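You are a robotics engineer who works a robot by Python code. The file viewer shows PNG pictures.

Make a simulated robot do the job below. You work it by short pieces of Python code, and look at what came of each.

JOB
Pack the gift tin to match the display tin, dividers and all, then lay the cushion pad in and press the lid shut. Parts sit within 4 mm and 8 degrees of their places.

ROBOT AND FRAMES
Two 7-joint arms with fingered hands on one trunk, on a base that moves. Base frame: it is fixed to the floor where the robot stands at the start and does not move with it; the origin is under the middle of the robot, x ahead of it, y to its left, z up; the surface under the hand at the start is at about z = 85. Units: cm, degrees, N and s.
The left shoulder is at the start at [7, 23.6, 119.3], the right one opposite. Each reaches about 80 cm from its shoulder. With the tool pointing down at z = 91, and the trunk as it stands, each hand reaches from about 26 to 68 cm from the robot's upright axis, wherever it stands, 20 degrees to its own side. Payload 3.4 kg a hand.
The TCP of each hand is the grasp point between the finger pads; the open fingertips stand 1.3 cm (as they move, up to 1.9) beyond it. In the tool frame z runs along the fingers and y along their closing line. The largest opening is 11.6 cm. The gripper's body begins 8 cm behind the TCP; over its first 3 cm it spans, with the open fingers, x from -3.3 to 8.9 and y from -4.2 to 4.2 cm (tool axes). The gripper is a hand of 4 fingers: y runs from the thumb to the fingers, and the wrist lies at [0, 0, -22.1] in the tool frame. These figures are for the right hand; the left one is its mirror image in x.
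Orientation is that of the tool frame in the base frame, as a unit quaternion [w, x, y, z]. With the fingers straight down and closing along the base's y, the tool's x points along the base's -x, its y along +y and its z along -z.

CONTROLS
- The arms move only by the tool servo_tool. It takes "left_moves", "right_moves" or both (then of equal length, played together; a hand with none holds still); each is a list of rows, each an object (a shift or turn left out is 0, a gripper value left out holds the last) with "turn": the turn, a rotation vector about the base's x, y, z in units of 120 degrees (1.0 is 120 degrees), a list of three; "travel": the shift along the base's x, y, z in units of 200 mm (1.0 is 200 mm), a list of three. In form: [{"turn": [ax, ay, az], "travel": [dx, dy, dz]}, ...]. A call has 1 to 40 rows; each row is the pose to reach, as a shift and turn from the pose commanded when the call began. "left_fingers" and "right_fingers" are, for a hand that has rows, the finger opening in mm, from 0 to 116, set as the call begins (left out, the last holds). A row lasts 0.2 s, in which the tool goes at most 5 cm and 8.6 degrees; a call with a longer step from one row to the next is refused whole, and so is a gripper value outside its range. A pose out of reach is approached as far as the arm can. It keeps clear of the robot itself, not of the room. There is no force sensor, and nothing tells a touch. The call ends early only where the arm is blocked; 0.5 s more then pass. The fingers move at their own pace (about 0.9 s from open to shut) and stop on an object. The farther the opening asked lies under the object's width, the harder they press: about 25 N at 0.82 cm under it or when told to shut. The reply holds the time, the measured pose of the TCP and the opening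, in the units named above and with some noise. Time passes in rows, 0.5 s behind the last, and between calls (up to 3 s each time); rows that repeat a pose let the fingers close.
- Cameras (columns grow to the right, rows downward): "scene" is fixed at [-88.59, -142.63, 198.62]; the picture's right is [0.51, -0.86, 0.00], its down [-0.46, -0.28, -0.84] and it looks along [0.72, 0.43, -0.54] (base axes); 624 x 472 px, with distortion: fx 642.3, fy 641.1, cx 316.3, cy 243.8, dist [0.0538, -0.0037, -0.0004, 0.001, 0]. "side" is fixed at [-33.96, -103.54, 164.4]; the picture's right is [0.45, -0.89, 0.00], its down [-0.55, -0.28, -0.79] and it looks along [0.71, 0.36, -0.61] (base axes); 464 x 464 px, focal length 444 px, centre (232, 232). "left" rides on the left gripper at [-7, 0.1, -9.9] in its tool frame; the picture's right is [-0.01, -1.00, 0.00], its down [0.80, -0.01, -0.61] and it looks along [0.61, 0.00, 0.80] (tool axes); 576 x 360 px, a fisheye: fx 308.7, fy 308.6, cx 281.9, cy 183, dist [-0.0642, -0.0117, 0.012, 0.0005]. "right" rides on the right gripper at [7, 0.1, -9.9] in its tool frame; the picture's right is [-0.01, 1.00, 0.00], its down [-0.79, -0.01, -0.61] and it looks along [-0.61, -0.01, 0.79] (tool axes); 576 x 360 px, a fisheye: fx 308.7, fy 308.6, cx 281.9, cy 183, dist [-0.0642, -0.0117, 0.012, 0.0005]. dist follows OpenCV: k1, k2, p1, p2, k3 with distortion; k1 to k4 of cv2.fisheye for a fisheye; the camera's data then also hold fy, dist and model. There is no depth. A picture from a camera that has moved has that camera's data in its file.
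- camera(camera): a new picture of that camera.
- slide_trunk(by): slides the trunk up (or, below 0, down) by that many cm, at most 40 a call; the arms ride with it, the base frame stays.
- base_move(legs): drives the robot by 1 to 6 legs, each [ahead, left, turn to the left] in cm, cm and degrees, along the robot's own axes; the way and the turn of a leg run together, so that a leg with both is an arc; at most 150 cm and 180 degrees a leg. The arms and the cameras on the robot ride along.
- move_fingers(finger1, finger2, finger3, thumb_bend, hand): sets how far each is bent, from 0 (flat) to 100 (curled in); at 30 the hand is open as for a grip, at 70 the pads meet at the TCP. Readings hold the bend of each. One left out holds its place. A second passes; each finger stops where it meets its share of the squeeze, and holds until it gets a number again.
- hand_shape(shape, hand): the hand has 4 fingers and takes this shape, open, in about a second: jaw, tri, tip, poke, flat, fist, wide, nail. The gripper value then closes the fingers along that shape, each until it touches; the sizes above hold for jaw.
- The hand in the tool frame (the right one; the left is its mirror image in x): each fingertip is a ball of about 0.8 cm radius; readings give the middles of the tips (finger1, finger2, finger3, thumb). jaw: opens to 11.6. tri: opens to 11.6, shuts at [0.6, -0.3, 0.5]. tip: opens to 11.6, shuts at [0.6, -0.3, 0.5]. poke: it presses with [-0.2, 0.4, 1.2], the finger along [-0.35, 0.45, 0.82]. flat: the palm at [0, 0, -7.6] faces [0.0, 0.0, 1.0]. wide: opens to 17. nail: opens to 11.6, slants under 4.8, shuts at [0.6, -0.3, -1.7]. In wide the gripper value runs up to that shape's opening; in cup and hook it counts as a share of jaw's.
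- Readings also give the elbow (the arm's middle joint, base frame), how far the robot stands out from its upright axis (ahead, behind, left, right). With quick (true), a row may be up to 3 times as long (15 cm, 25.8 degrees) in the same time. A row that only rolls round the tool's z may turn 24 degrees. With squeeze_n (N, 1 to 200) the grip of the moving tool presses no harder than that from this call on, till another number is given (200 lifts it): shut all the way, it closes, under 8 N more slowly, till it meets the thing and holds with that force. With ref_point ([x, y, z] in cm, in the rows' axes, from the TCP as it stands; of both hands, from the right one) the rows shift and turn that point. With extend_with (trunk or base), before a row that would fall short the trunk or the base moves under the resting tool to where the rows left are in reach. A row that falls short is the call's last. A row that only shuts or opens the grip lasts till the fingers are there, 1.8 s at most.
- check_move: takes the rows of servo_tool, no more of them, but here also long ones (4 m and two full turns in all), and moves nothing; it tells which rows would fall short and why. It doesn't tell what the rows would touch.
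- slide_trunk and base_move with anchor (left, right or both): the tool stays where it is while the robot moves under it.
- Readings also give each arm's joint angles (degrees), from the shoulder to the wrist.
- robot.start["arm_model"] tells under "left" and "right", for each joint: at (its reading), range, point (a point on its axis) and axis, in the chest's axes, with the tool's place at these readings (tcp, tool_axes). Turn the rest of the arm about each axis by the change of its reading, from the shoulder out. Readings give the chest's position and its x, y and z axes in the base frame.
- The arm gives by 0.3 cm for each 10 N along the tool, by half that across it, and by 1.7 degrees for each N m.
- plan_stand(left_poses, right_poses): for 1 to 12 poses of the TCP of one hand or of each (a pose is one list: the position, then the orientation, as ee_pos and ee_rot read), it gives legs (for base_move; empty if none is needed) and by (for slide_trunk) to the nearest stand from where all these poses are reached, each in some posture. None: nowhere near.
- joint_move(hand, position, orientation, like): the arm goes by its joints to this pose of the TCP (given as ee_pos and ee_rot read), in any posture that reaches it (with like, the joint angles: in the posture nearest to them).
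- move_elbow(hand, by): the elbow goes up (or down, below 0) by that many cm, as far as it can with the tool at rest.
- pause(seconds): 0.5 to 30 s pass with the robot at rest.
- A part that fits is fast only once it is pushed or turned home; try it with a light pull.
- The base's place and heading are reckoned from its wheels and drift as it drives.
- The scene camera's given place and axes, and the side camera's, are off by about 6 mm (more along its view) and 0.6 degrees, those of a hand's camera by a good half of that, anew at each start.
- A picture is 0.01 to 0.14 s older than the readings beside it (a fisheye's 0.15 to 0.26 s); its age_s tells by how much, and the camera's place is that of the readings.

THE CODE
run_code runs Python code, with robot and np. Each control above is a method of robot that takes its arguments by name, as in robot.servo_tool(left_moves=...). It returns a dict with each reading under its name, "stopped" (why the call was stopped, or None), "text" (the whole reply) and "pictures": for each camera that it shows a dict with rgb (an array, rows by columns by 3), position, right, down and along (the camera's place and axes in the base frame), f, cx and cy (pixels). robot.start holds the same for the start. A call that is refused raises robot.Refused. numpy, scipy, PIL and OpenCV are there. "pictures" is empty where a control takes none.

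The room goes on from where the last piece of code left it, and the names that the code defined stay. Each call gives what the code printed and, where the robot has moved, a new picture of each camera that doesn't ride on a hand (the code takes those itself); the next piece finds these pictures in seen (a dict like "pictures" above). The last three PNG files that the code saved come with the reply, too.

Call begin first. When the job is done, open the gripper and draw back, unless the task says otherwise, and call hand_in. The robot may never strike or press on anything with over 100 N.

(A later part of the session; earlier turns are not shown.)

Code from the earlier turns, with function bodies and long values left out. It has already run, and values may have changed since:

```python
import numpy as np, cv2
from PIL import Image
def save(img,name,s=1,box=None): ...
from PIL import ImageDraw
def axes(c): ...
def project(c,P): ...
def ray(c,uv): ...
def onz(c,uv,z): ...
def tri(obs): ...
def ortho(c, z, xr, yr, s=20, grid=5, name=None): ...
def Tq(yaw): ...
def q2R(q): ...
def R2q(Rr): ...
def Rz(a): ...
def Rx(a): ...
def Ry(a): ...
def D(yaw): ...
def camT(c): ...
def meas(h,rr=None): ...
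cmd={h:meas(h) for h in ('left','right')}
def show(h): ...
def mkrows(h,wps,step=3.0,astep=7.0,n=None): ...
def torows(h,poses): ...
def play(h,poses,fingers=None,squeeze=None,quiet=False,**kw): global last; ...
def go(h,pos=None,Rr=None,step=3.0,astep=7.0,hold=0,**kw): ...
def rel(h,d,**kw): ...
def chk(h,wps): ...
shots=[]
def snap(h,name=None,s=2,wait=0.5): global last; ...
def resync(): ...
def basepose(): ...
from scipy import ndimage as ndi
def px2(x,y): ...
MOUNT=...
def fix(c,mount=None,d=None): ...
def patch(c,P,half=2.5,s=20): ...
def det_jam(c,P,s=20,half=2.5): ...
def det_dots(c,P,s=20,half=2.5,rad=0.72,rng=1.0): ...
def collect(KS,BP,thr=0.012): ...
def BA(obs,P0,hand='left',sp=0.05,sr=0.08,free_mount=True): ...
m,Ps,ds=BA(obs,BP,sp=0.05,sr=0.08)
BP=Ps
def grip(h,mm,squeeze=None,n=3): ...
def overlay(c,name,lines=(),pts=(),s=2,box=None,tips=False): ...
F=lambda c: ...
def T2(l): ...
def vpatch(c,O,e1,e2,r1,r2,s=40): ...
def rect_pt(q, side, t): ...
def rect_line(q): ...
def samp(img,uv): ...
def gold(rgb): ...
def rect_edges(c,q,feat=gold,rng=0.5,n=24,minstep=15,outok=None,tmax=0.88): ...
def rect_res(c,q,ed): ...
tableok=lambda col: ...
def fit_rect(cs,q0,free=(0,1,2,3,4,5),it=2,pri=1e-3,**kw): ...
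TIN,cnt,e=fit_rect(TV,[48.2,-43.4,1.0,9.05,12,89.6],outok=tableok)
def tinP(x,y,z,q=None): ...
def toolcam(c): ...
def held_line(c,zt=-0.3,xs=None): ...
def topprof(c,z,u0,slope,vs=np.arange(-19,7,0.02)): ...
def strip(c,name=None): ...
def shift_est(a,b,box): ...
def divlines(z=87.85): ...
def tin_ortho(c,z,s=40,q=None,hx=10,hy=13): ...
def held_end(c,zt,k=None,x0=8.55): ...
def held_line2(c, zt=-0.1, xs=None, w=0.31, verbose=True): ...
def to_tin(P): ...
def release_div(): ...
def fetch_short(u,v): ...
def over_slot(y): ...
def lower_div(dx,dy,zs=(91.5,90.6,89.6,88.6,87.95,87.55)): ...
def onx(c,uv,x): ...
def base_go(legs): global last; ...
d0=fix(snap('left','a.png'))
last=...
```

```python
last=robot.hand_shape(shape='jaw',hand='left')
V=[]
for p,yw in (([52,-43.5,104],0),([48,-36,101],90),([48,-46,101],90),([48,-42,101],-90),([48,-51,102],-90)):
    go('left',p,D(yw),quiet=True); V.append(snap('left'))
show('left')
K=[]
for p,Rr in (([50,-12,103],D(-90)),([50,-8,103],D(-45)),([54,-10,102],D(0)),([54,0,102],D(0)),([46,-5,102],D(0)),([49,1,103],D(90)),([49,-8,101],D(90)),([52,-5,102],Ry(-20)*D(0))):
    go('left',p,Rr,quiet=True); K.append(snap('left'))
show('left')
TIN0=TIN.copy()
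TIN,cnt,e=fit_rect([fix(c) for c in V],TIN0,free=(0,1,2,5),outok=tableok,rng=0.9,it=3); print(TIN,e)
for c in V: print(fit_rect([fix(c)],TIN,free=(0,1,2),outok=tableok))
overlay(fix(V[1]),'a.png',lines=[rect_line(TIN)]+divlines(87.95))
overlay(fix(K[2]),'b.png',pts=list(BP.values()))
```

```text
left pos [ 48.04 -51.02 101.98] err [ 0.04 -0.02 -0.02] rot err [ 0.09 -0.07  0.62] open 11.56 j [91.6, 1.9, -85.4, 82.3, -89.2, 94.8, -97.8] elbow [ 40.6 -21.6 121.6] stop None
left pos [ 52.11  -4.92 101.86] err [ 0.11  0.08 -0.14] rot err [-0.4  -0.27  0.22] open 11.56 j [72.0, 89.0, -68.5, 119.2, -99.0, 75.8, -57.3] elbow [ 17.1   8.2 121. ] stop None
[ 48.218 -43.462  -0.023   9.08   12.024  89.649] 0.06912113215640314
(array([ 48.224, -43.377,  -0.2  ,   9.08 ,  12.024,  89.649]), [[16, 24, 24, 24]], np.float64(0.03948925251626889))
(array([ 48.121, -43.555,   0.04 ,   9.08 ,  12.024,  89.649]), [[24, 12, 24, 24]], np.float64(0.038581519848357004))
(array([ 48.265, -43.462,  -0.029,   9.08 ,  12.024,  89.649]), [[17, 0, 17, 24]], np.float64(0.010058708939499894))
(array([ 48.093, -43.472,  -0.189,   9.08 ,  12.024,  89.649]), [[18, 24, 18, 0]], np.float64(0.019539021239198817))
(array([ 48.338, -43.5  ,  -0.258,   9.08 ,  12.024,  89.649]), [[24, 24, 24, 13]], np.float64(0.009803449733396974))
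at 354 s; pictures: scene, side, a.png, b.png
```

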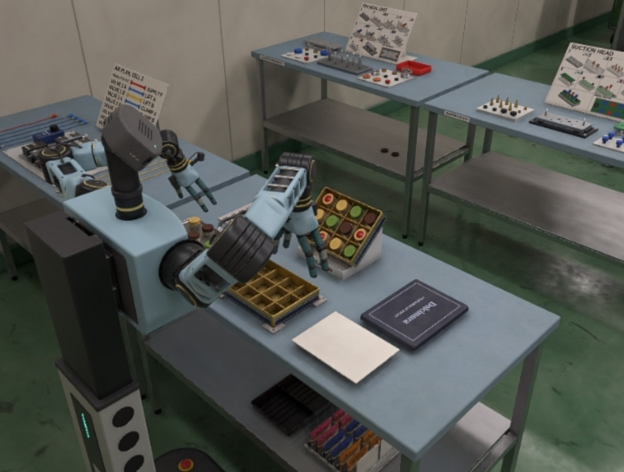

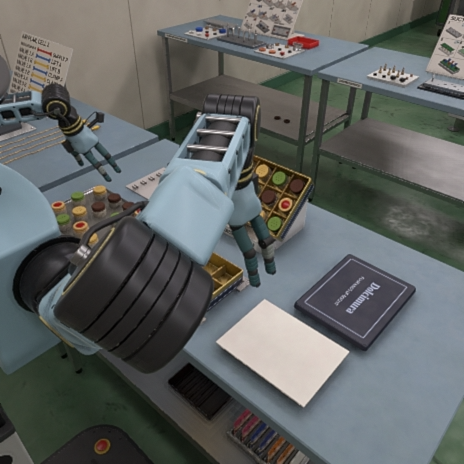

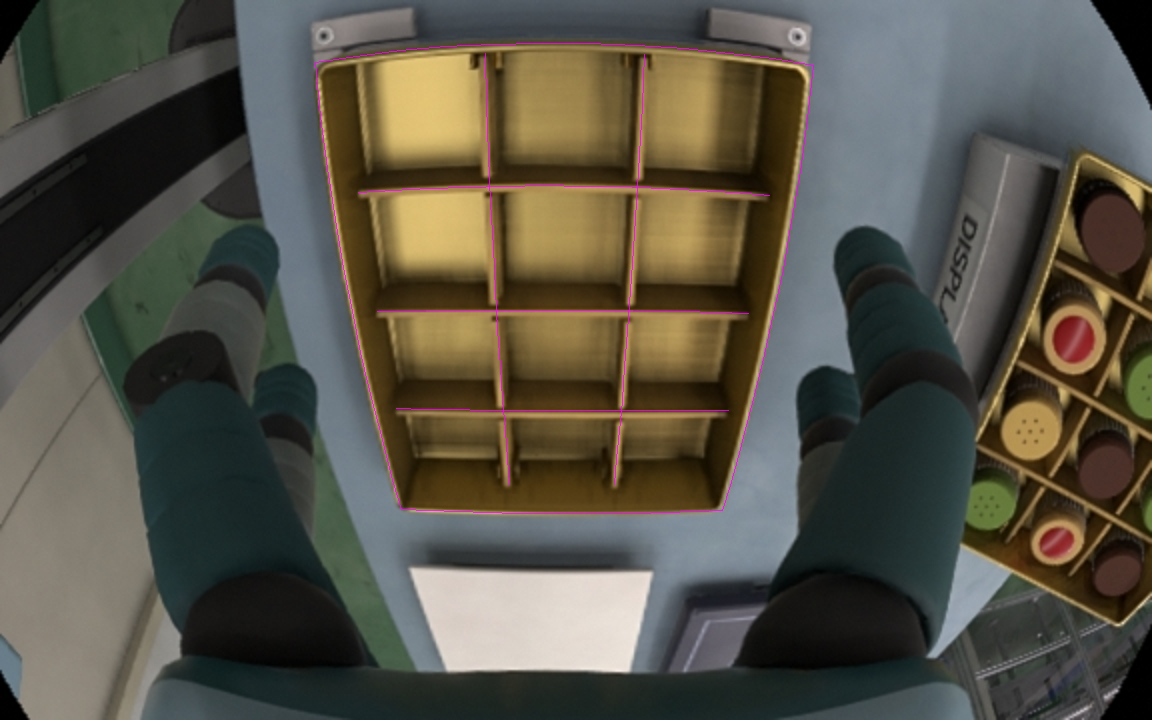

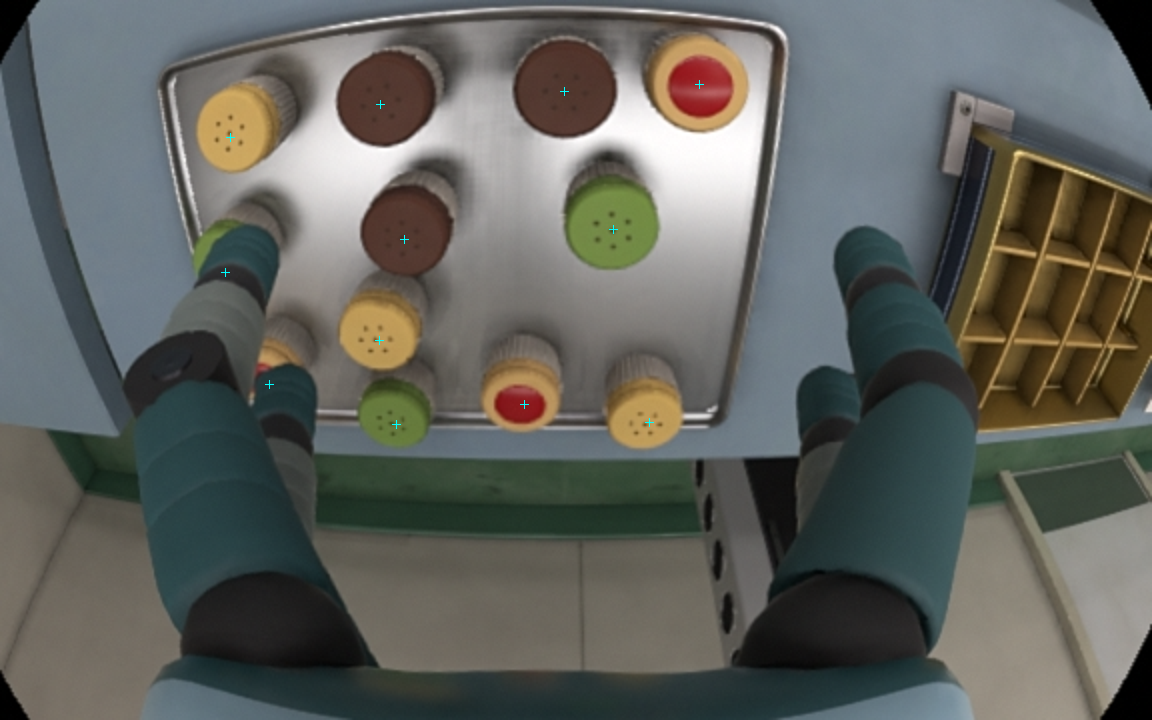

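```python
M0=MOUNT['left']
BP1={k:v+[0.2,0,0] for k,v in BP.items()}
obs=collect(K,BP1); print(len(obs))
m,Ps,ds2=BA(obs,BP1); MOUNT['left']=m
obs=collect(K,Ps); obs=[o for o in obs if np.linalg.norm(project(fix(shots[o[0]],None,ds2.get(o[0])),Ps[o[1]])-o[2])<1.0]; print(len(obs))
m,Ps,ds2=BA(obs,Ps)
print('rot change in tool',(m[1]*M0[1].inv()).as_rotvec(degrees=True),'pos',m[0]-M0[0])
for k,v in Ps.items(): print(k,v,sum(o[1]==k for o in obs))
for k,v in ds2.items(): print(k,v)
MOUNT['left']=M0
print(np.mean([(c['tcp'][1]*c['cmd'][1].inv()).as_rotvec(degrees=True) for c in V+K],0), np.mean([(c['cmd'][1].inv()*c['tcp'][1]).as_rotvec(degrees=True) for c in V+K],0))
old=[c for c in shots[2:60] if c.get('hand')=='left']; print(np.mean([(c['cmd'][1].inv()*c['tcp'][1]).as_rotvec(degrees=True) for c in old],0))
```

```text
80
mount [ -7.146  -0.03  -10.053] [-0.081  0.114  0.104 -0.086  0.472 -0.613] sd [0.062 0.058 0.164 0.083 0.149 0.193] med px 0.05631285370917283 n>1px 1
79
mount [ -7.144  -0.016 -10.047] [ 0.002  0.014  0.006 -0.004  0.057 -0.093] sd [0.062 0.058 0.164 0.083 0.145 0.187] med px 0.045928349191001416 n>1px 0
rot change in tool [-0.006  0.091 -0.882] pos [-0.079  0.128  0.11 ]
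C1 [56.208 -2.923 88.836] 7
C2 [ 56.414 -10.125  88.821] 6
C3 [50.124 -3.339 88.833] 8
G1 [ 50.508 -12.231  88.813] 8
G2 [49.048  6.219 88.895] 5
G3 [39.403 -1.324 88.837] 7
J1 [ 56.959 -15.316  88.774] 5
J2 [42.019  5.657 88.846] 6
J3 [40.882 -8.23  88.764] 7
Y1 [55.716  4.28  88.863] 6
Y2 [44.84  -1.365 88.843] 7
Y3 [ 39.747 -14.667  88.809] 7
91 [-0.018 -0.042 -0.15  -0.054  0.004  0.068]
92 [ 0.009  0.02  -0.076 -0.021 -0.026  0.073]
93 [0.001 0.028 0.044 0.032 0.031 0.059]
94 [-0.005 -0.029  0.036  0.006  0.064  0.041]
95 [-0.017  0.022 -0.016  0.02   0.013 -0.005]
96 [-0.014  0.009  0.061 -0.018  0.015 -0.069]
97 [ 0.054 -0.019  0.014 -0.005 -0.038 -0.062]
98 [-0.001  0.007  0.005  0.    -0.043 -0.165]
[0.081 0.044 0.457] [-0.046 -0.114 -0.466]
[-0.052 -0.135  0.02 ]
at 354 s; pictures: none, as the robot has not moved
```

```python
cmd['left']=(cmd['left'][0],cmd['left'][1]*Rz(-0.75))
for c in V+K: c['cmd']=(c['cmd'][0],c['cmd'][1]*Rz(-0.75))
m,BP,ds2=BA(obs,Ps,free_mount=False); ds.update(ds2)
TIN,cnt,e=fit_rect([fix(c) for c in V],TIN0,free=(0,1,2,5),outok=tableok,it=2); print(TIN,e)
for c in V: print(fit_rect([fix(c)],TIN,free=(0,1,2),outok=tableok))
def dot_angle(cs,P,rad=0.72):
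    a=np.radians(np.arange(0,360,2)); acc=0
    for c in cs:
        uv=project(c,P)
        if not(15<uv[0]<560 and 15<uv[1]<320): continue
        pc=patch(c,P)[40:60,40:60].reshape(-1,3).mean(0)
        if pc[2]>pc[0] or pc.sum()<60: continue
        d=det_dots(c,P,rng=0.4)
        if d is None or d[1]<0.012: continue
        v=samp(ndi.spline_filter(c['rgb'].astype(float).sum(2)),project(c,d[0]+rad*np.stack([np.cos(a),np.sin(a),0*a],-1)))
        acc=acc+np.sum(-(v/v.mean()-1)*np.exp(6j*a))
    return (np.degrees(np.angle(acc))/6)%60, abs(acc)
DOT={k:dot_angle([F(c) for c in K],P) for k,P in BP.items() if k[0]!='J'}
for k,v in BP.items(): print(k,v,DOT.get(k))
# side profile from a low view
ims=[]
for c,k in ((F(K[0]),'J2'),(F(K[6]),'Y3'),(F(K[4]),'G3'),(F(K[5]),'G1')):
    P=BP[k]; v=P-c['position']; v[2]=0; v/=np.linalg.norm(v); e=np.cross(v,[0,0,1])
    im=Image.fromarray(vpatch(c,P*[1,1,0]-1.8*v,e,[0,0,1],(-3,3),(84,93),60)); d=ImageDraw.Draw(im,'RGBA')
    for z in np.arange(85,90,1): d.line([(0,(93-z)*60),(360,(93-z)*60)],fill=(255,255,255,90)); d.text((0,(93-z)*60),str(z))
    ims.append(np.array(im))
save(np.hstack(ims),'a.png')
```

```text
mount [ -7.065  -0.144 -10.157] [0. 0. 0. 0. 0. 0.] sd [0.5 0.5 0.5 0.6 0.6 0.6] med px 0.04099458411590007 n>1px 0
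[ 48.219 -43.474   0.656   9.08   12.024  89.65 ] 0.020700061784465262
(array([ 48.224, -43.427,   0.555,   9.08 ,  12.024,  89.65 ]), [[16, 24, 24, 24]], np.float64(0.04034162345148751))
(array([ 48.22 , -43.551,   0.79 ,   9.08 ,  12.024,  89.65 ]), [[24, 12, 24, 24]], np.float64(0.03962481186945155))
(array([ 48.232, -43.458,   0.72 ,   9.08 ,  12.024,  89.65 ]), [[17, 0, 17, 24]], np.float64(0.010026185928197151))
(array([ 48.112, -43.471,   0.566,   9.08 ,  12.024,  89.65 ]), [[18, 24, 18, 0]], np.float64(0.0193282035743767))
(array([ 48.24 , -43.497,   0.49 ,   9.08 ,  12.024,  89.65 ]), [[24, 24, 24, 13]], np.float64(0.010091772360714124))
C1 [56.179 -2.959 89.02 ] (np.float64(35.679871807962186), np.float64(41.82258259913759))
C2 [ 56.367 -10.135  89.002] (np.float64(27.24306277026761), np.float64(30.082858898210052))
C3 [50.116 -3.361 89.012] (np.float64(55.64269715837308), np.float64(52.307624075833))
G1 [ 50.479 -12.219  88.991] (np.float64(5.09422396473123), np.float64(142.01390148205203))
G2 [49.061  6.17  89.058] (np.float64(28.736656379339948), np.float64(91.68767367352919))
G3 [39.438 -1.329 89.002] (np.float64(56.68484995745898), np.float64(117.29996035965016))
J1 [ 56.899 -15.308  88.957] None
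J2 [42.057  5.623 89.006] None
J3 [40.897 -8.212 88.933] None
Y1 [55.706  4.219 89.043] (np.float64(45.15071448504744), np.float64(118.77383316553234))
Y2 [44.856 -1.381 89.015] (np.float64(31.90270052824883), np.float64(142.4938126448911))
Y3 [ 39.75  -14.622  88.975] (np.float64(26.50594447789932), np.float64(129.07290879521594))
at 354 s; pictures: a.png
```

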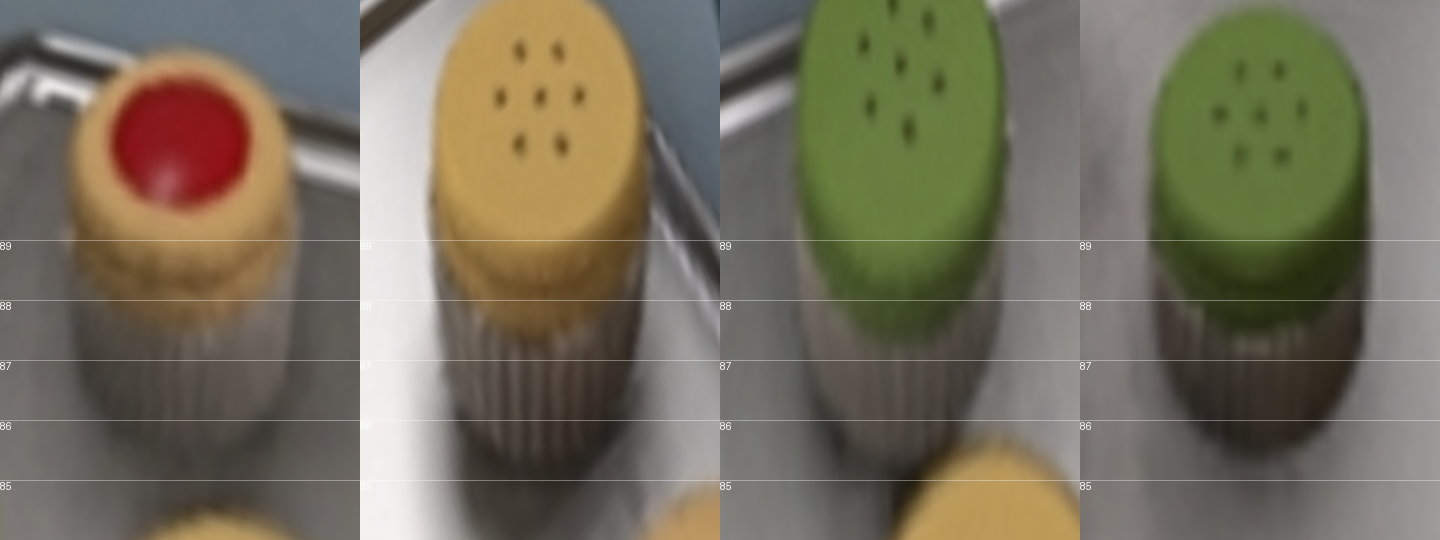

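```python
left_on_tray=set(BP)
def clear4(k,yaw,op=3.6):
    y=op/2+0.8; pts=[(sx*1.9,sy*(y+dy)) for sx in(1,-1) for sy in(1,-1) for dy in (0,0.35)]
    P=BP[k][:2]+Rz(yaw).apply([[a,b,0] for a,b in pts])[:,:2]
    return min([np.linalg.norm(P-BP[j][:2],axis=1).min()-2.7 for j in left_on_tray if j!=k] or [9])
def det(c,k,P,rng=0.7):
    d=det_jam(c,P) if k[0]=='J' else det_dots(c,P,rng=rng)
    return d
def inhand(c,k,P_tool=(0,0,0)):
    p,Rr=c['cmd']; P=p+Rr.apply(P_tool); d=det(c,k,P)
    return None if d is None else (d[0]-P,d[1])
def pick4(k,yaw,z=89.0):
    P=BP[k]; print('clearance',round(clear4(k,yaw),2)); assert clear4(k,yaw)>0.15
    go('left',[P[0],P[1],97],D(yaw),fingers=36,squeeze=200,quiet=True)
    go('left',[P[0],P[1],92.5],step=1.5,quiet=True); c=fix(snap('left')); d=det(c,k,P*[1,1,0]+[0,0,89.0]); print('seen',d[0]-P,d[1])
    e=d[0]-P; assert np.hypot(*e[:2])<0.45
    go('left',[P[0]+0.7*e[0],P[1]+0.7*e[1],z],step=0.7,quiet=True)
    play('left',[cmd['left']]*7,fingers=0,squeeze=6,quiet=True); print('opening',last['left_opening'],np.array(last['left_fingertips']).ravel())
    assert 1.6<last['left_opening']<2.7
    rel('left',[0,0,1.0],step=0.5,quiet=True); rel('left',[0,0,6],step=1.5,quiet=True); c=fix(snap('left')); print('in hand',inhand(c,k,(0,0,z-89.0)),last['left_opening'])
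    left_on_tray.discard(k); return c
go('left',[50,-10,100],D(5.1),quiet=True)
c=pick4('G1',5.1); overlay(c,'a.png',pts=[c['cmd'][0]],tips=True)
```

```text
clearance 1.58
seen [-0.687 -0.069  0.009] 0.00451421810231668
Traceback (most recent call last):
  File "code48", line 24, in <module>
    c=pick4('G1',5.1); overlay(c,'a.png',pts=[c['cmd'][0]],tips=True)
  File "code48", line 17, in pick4
    e=d[0]-P; assert np.hypot(*e[:2])<0.45
                     ^^^^^^^^^^^^^^^^^^^^^
AssertionError
at 358 s; pictures: scene, side
```

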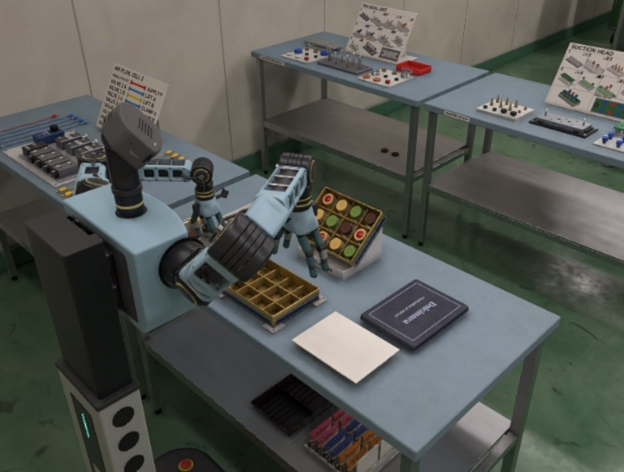

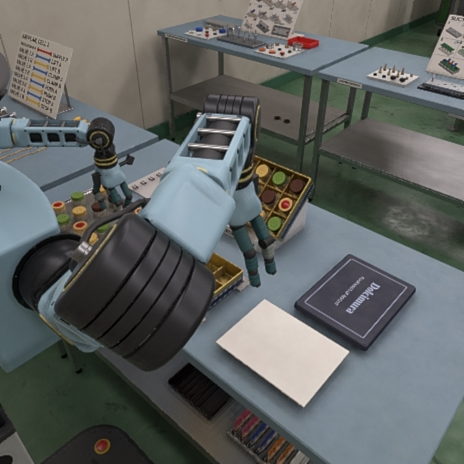

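```python
c=fix(shots[-1]); overlay(c,'a.png',pts=[BP['G1']],tips=True); save(patch(c,BP['G1']),'b.png',5); show('left')
```

```text
left pos [ 50.57 -12.43  92.46] err [ 0.09 -0.21 -0.04] rot err [ 0.25 -0.07 -0.43] open 3.52 j [67.1, 68.2, -75.5, 108.5, -100.4, 86.1, -44.7] elbow [ 25.5   5.2 117.4] stop None
at 358 s; pictures: a.png, b.png
```

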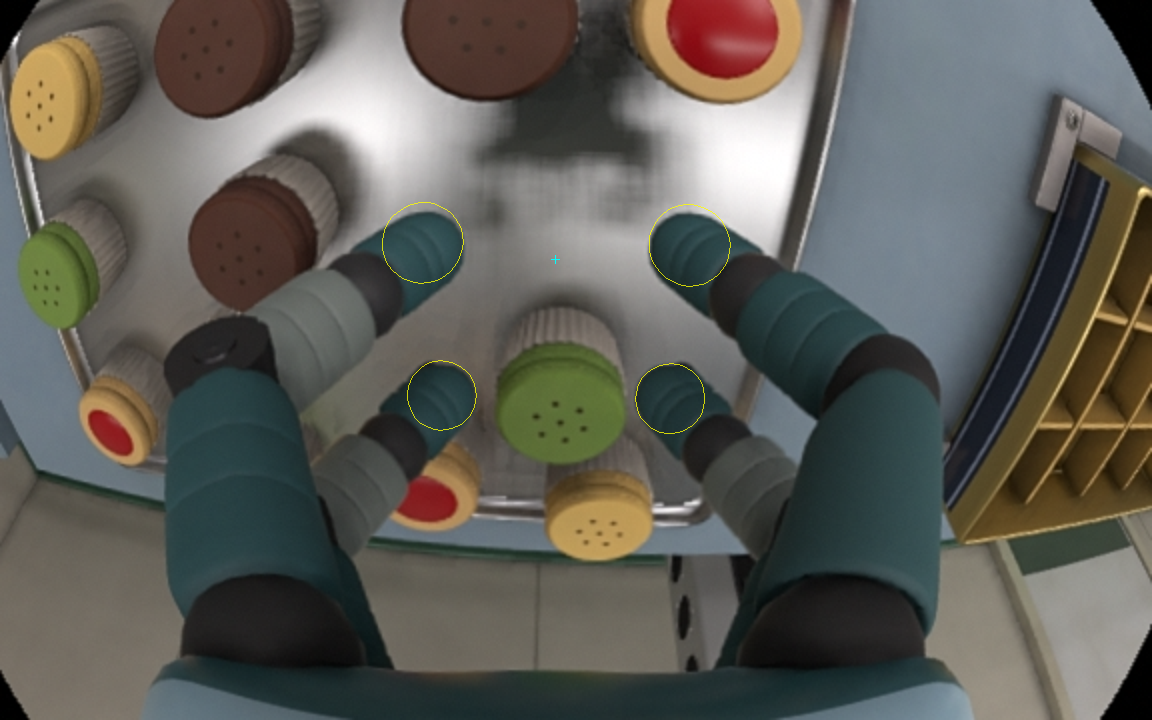

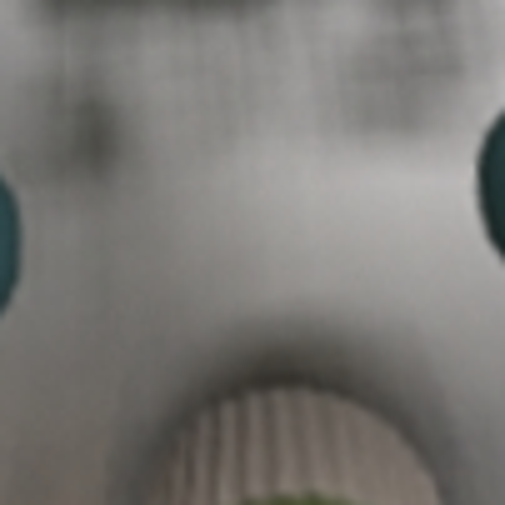

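```python
print('green now',onz(c,px2(560,422),89.0))
g=onz(c,px2(560,422),89.0)
rel('left',[0,0,9.5],step=2,quiet=True); play('left',[cmd['left']]*3,fingers=116,quiet=True)
K2=[]
for p,yw in (([52,-10,102],0),([52,0,102],0),([48,-10,102],-60)):
    go('left',p,D(yw),quiet=True); K2.append(snap('left'))
BPn=dict(BP); BPn['G1']=g
obs2=collect(K2,BPn); m,Ps,d3=BA(obs2,BPn,free_mount=False); ds.update(d3)
for k,v in Ps.items(): print(k,v,'moved',np.round(v-BP[k],2),sum(o[1]==k for o in obs2))
overlay(fix(K2[0]),'a.png',pts=list(BP.values()))
```

```text
green now [ 45.1   -12.816  89.   ]
mount [ -7.065  -0.144 -10.157] [0. 0. 0. 0. 0. 0.] sd [0.5 0.5 0.5 0.6 0.6 0.6] med px 0.026885334079253198 n>1px 0
C1 [56.266 -2.959 89.116] moved [0.09 0.   0.1 ] 3
C2 [ 56.437 -10.13   89.117] moved [0.07 0.   0.11] 3
C3 [50.213 -3.348 89.081] moved [0.1  0.01 0.07] 3
G1 [ 45.175 -12.705  89.052] moved [-5.3  -0.49  0.06] 3
G2 [49.166  6.171 89.088] moved [0.1  0.   0.03] 3
G3 [39.537 -1.304 89.031] moved [0.1  0.02 0.03] 3
J1 [ 56.982 -15.276  89.119] moved [0.08 0.03 0.16] 2
J2 [42.155  5.665 88.996] moved [ 0.1   0.04 -0.01] 2
J3 [40.995 -8.178 88.976] moved [0.1  0.03 0.04] 3
Y1 [55.809  4.195 89.147] moved [ 0.1  -0.02  0.1 ] 3
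Y2 [44.954 -1.365 89.053] moved [0.1  0.02 0.04] 3
Y3 [ 39.842 -14.587  89.031] moved [0.09 0.04 0.06] 2
at 367 s; pictures: scene, side, a.png
```

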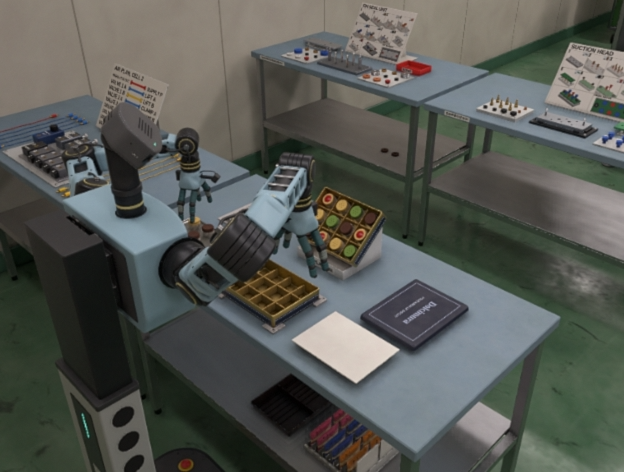

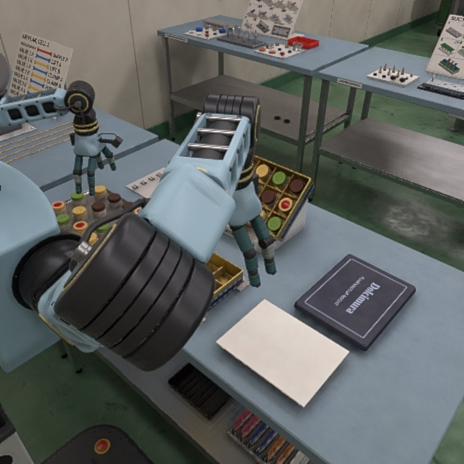

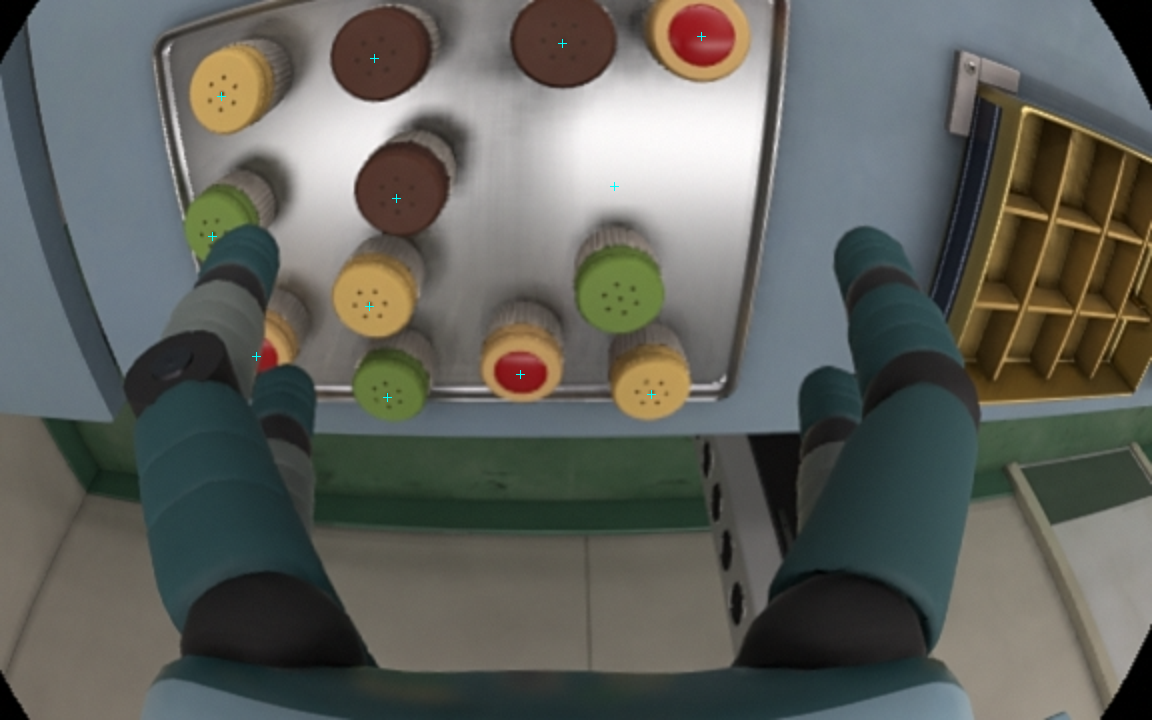

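```python
BP['G1']=Ps['G1']-[0.09,0.02,0.06]; DOT['G1']=dot_angle([F(c) for c in K2],Ps['G1']); print(DOT['G1'])
def options(k,place_yaws,lo=-75,hi=110):
    out=[]
    for q in place_yaws:
        cand=np.arange(lo,hi,15.) if k[0]=='J' else [y for y in (q+TIN[2]+DOT[k][0]-30-TIN[2])%60+np.arange(-180,180,60) if lo<=y<=hi]
        out+=[(round(clear4(k,y),2),round(float(y),1),q) for y in cand]
    return sorted(out,key=lambda o:(-min(o[0],0.7),abs(o[1]-o[2])))
print(options('G1',(0,90,-90)))
o=options('G1',(0,90,-90))[0]
go('left',[46,-12,100],D(o[1]),quiet=True)
c=pick4('G1',o[1]); overlay(c,'a.png',pts=[c['cmd'][0]],tips=True)
```

```text
(np.float64(16.018492256400883), np.float64(54.65171098657648))
[(np.float64(0.47), 46.0, 0), (np.float64(0.41), -74.0, 0), (np.float64(0.41), 106.0, 0), (np.float64(0.13), -14.0, 0), (np.float64(-0.01), 16.0, 90), (np.float64(-0.01), 16.0, -90), (np.float64(-0.49), -44.0, -90), (np.float64(-0.49), -44.0, 90), (np.float64(-0.55), 76.0, 90), (np.float64(-0.55), 76.0, -90)]
clearance 0.47
seen [0.069 0.022 0.008] 0.06
opening 2.15 [-1.88  1.73  0.43  1.94  1.68  0.49  1.84 -1.64  0.4  -1.79 -1.85  0.38]
in hand (array([ 0.084, -0.037,  0.   ]), np.float64(0.06)) 2.15
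at 380 s; pictures: scene, side, a.png
```

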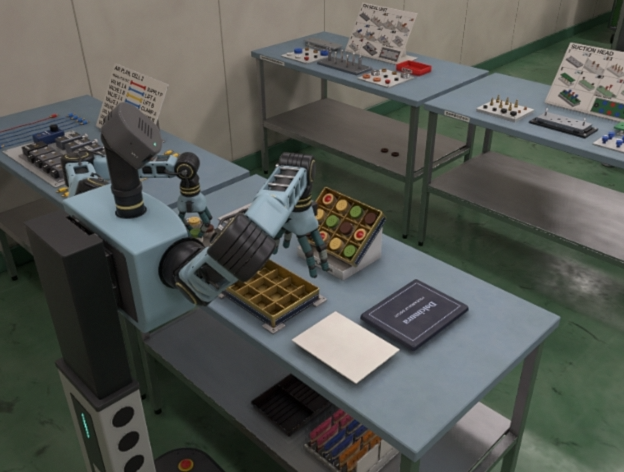

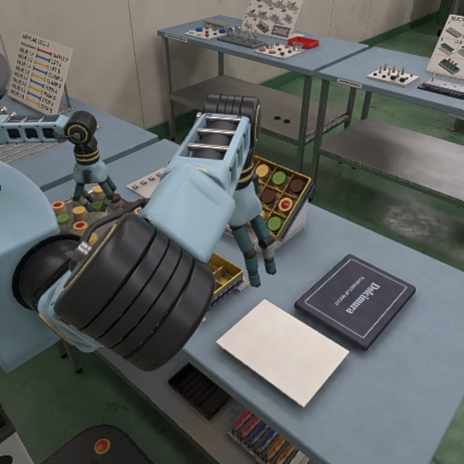

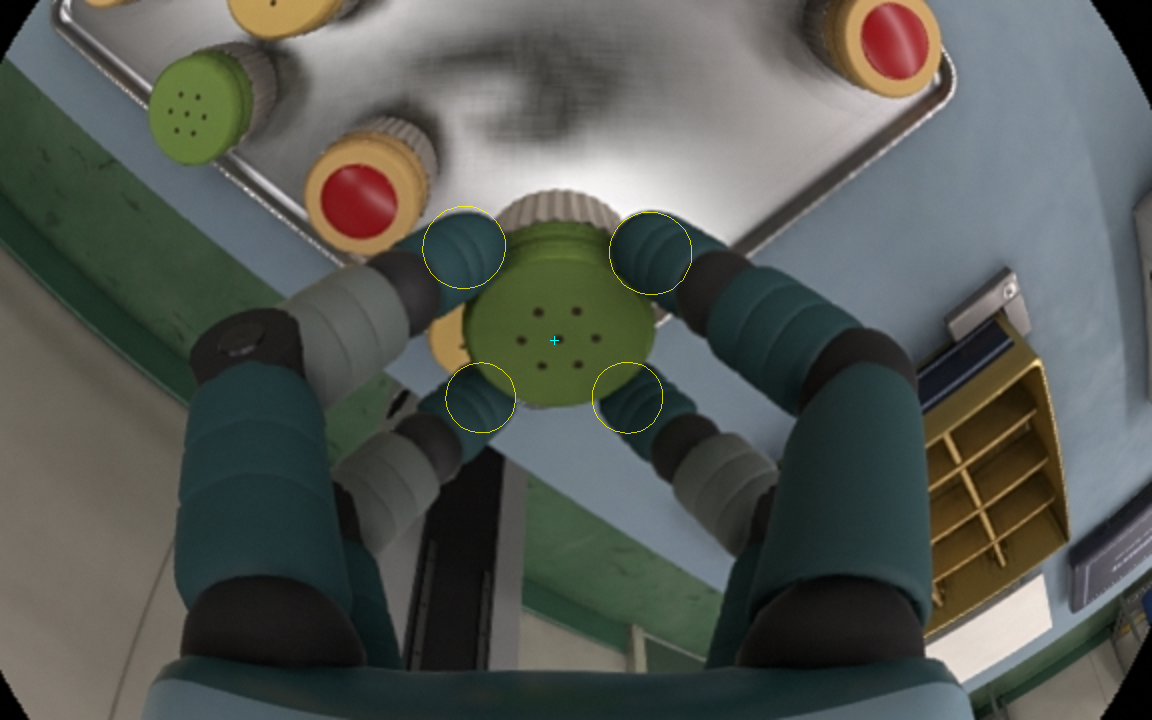

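```python
def grid_fit(c,q=None,z=88.0,rng=0.45,verbose=True):
    # shift of the divider grid (tin frame) as this picture shows it: bright top faces between two edges
    q=TIN if q is None else q
    img=[ndi.spline_filter(c['rgb'][...,i].astype(float)) for i in range(3)]
    ss=np.arange(-0.8,0.8,0.01); out=[]
    for ax,lines,segs in ((0,(-2.95,2.95),(-8.85,-2.95,2.95,8.85)),(1,(-5.9,0,5.9),(-5.9,0,5.9))):
        acc=np.zeros(len(ss)); n=0
        for l in lines:
            for sg in segs:
                for t in sg+np.linspace(-1.9,1.9,6):
                    loc=np.stack([l+ss,t+0*ss,0*ss] if ax==0 else [t+0*ss,l+ss,0*ss],-1)
                    uv=project(c,Rz(q[2]).apply(loc)+[q[0],q[1],z])
                    if uv[:,0].min()<20 or uv[:,0].max()>556 or uv[:,1].min()<2 or uv[:,1].max()>320: continue
                    if np.linalg.norm(uv[0]-uv[-1])<17: continue
                    col=np.array([samp(i,uv) for i in img])
                    if (col[0]-col[2]).min()<8 or (col[0]-col[1]).min()<3: continue
                    g=np.sqrt((ndi.gaussian_filter1d(col,2.5,axis=1,order=1)**2).sum(0)); acc+=g/(g.max()+0.5); n+=1
        if n<4: out.append((np.nan,n)); continue
        sc=(np.interp(ss-0.155,ss,acc)*np.interp(ss+0.155,ss,acc)); sc[np.abs(ss)>rng]=0
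        out.append((ss[np.argmax(sc)],n))
    if verbose: print('grid shift',[(round(a,2),n) for a,n in out])
    return np.array([out[0][0],out[1][0]])
for c_ in V: grid_fit(fix(c_))
go('left',[47,-28,98],D(20),quiet=True); go('left',tinP(0,2.95,97),D(TIN[2]),quiet=True); go('left',tinP(0,2.95,93.5),step=1.5); c=fix(snap('left'))
print(inhand(c,'G1'),fit_rect([c],TIN,free=(0,1,2),outok=tableok)); gs=grid_fit(c)
overlay(c,'a.png',lines=[rect_line(TIN)]+divlines(88.0))
```

```text
grid shift [(nan, 0), (np.float64(0.02), 24)]
grid shift [(np.float64(0.01), 28), (np.float64(-0.05), 18)]
grid shift [(np.float64(0.04), 32), (np.float64(-0.02), 32)]
grid shift [(np.float64(-0.05), 34), (np.float64(0.13), 18)]
grid shift [(np.float64(0.05), 24), (np.float64(0.06), 17)]
left pos [ 48.15 -40.51  93.36] err [-0.04  0.01 -0.14] rot err [ 0.03 -0.23 -0.13] open 2.2 j [69.7, 22.2, -78.6, 100.5, -108.2, 96.5, -13.1] elbow [ 37.8 -11.6 113. ] stop None
(array([ 0.021, -0.064,  0.   ]), np.float64(0.06)) (array([ 48.076, -43.351,   0.52 ,   9.08 ,  12.024,  89.65 ]), [[1, 13, 1, 24]], np.float64(0.02530911100661637))
grid shift [(np.float64(-0.08), 27), (np.float64(0.07), 22)]
at 386 s; pictures: scene, side, a.png
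```

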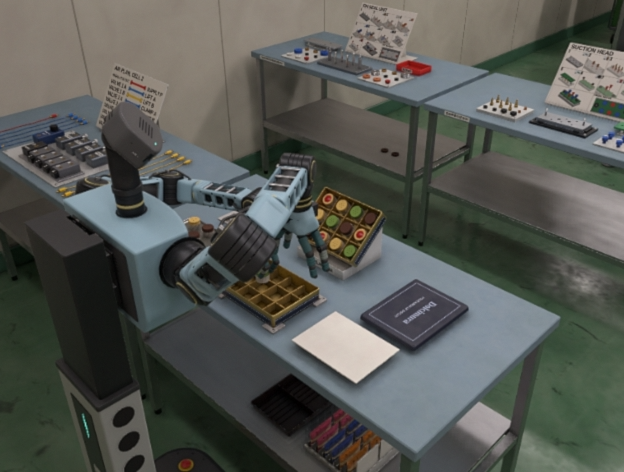

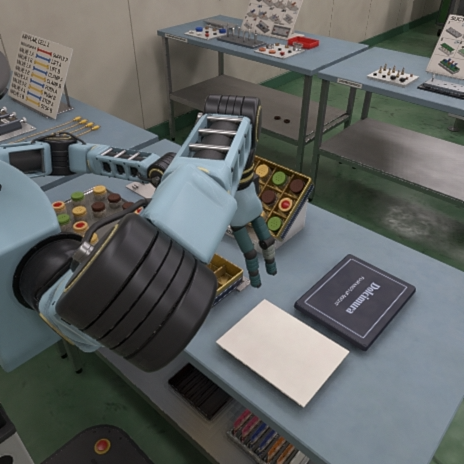

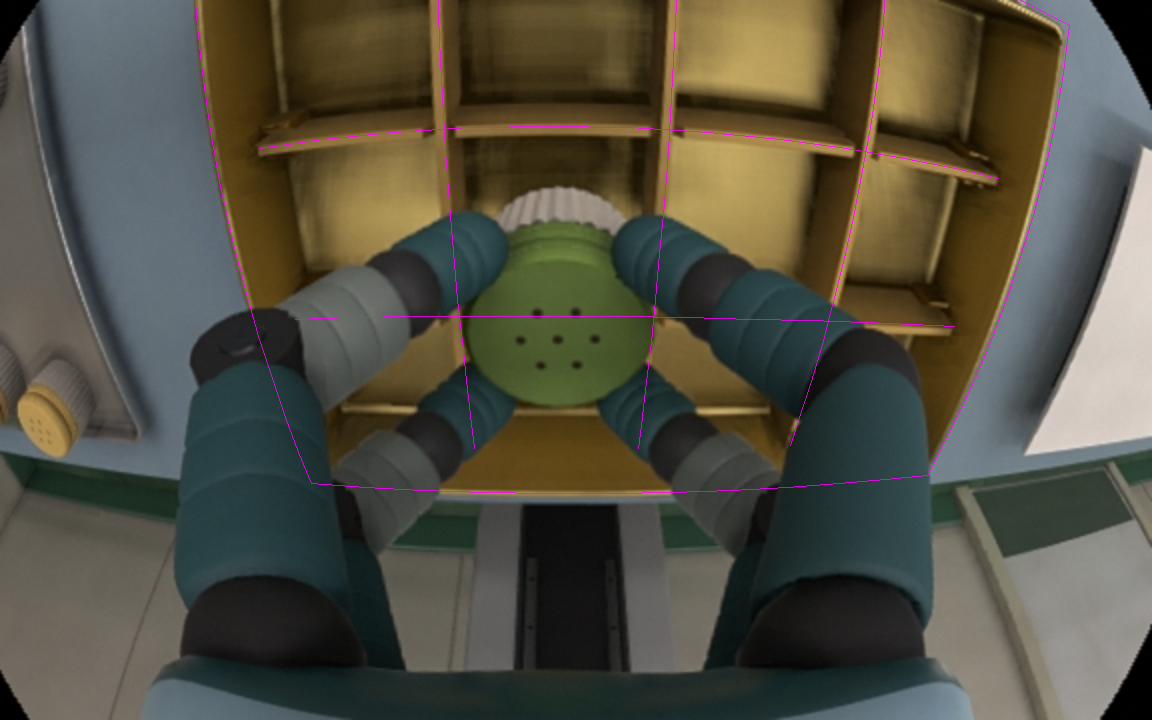

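```python
prev=None
for z in (89.5,89.3,89.1,88.9,88.7):
    go('left',tinP(-0.03,3.05,z),step=0.6 if prev is None else 0.2,quiet=True); c=fix(snap('left'))
    print(z,'dz %.2f'%(meas('left')[0][2]-z),inhand(c,'G1')[0], None if prev is None else shift_est(prev,c,(380,50,520,140)), last['left_opening'])
    if prev is not None and abs(shift_est(prev,c,(380,50,520,140))[0])<0.8: break
    prev=c
overlay(c,'a.png',lines=divlines(88.0))
```

```text
89.5 dz -0.16 [ 0.023 -0.064  0.   ] None 2.2
89.3 dz -0.02 [ 0.024 -0.065  0.   ] [1.22 1.45] 2.2
89.1 dz 0.12 [ 0.023 -0.064  0.   ] [1.36 1.63] 2.21
88.9 dz 0.05 [ 0.02  -0.101  0.   ] [2.46 0.98] 2.25
88.7 dz 0.22 [ 0.003 -0.094  0.   ] [0.04 0.32] 2.21
at 393 s; pictures: scene, side, a.png
```

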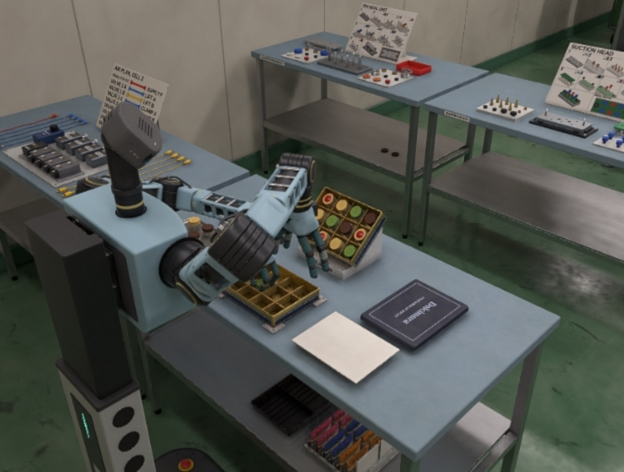

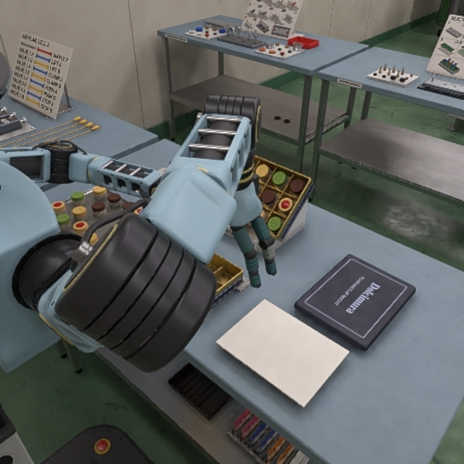

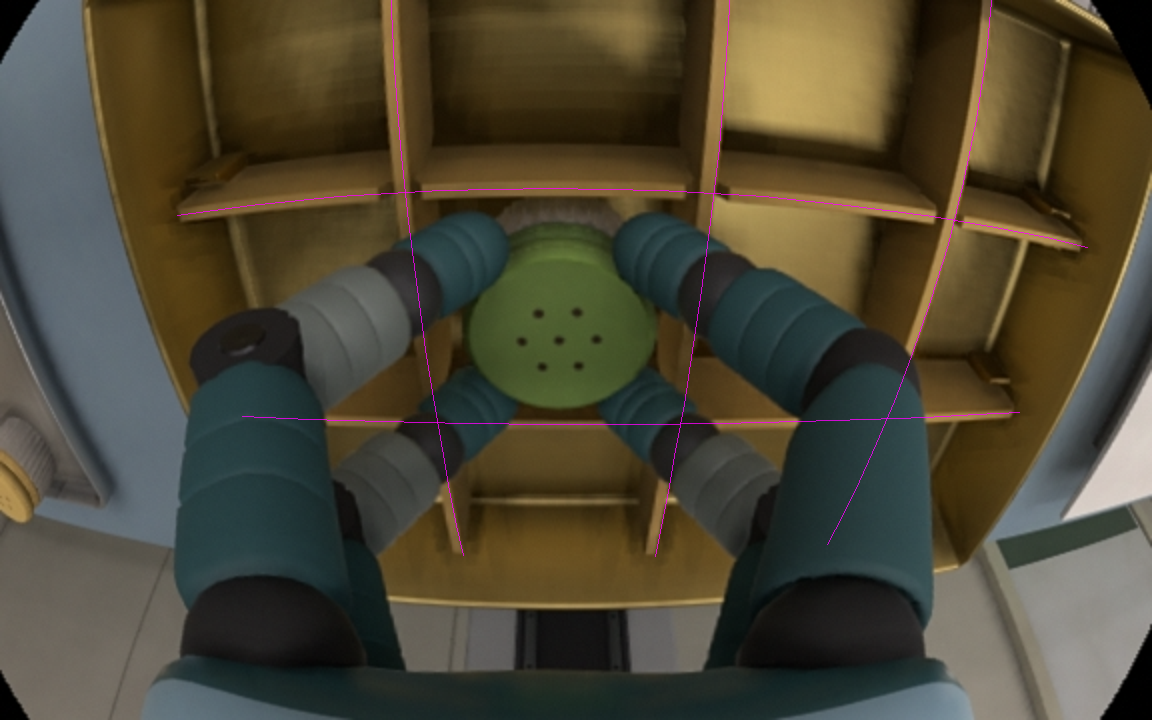

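```python
placed={}
def let_go(op=28,z=None):
    if z is not None:
        p=cmd['left'][0].copy(); p[2]=z; go('left',p,quiet=True)
    play('left',[cmd['left']]*5,fingers=op,quiet=True); c=fix(snap('left',wait=0)); print('open',last['left_opening'])
    rel('left',[0,0,1.5],step=0.4,quiet=True); rel('left',[0,0,3.5],step=1.5,quiet=True); return c
def verify(k,cell,c=None):
    c=c or fix(snap('left')); P=tinP(cell[0],cell[1],88.93); d=det(c,k,P); gs=grid_fit(c,verbose=False)
    e=to_tin(d[0])[:2]-cell; print(k,cell,'offset',np.round(e,2),'grid',np.round(gs,2),'score',round(d[1],3)); placed[k]=cell; return c
c1=let_go(28,88.88); c=verify('G1',(0,2.95))
overlay(c1,'a.png',tips=True); overlay(c,'b.png')
```

```text
open 2.8
G1 (0, 2.95) offset [-0.03  0.1 ] grid [-0.06  0.19] score 0.06
at 398 s; pictures: scene, side, a.png, b.png
```

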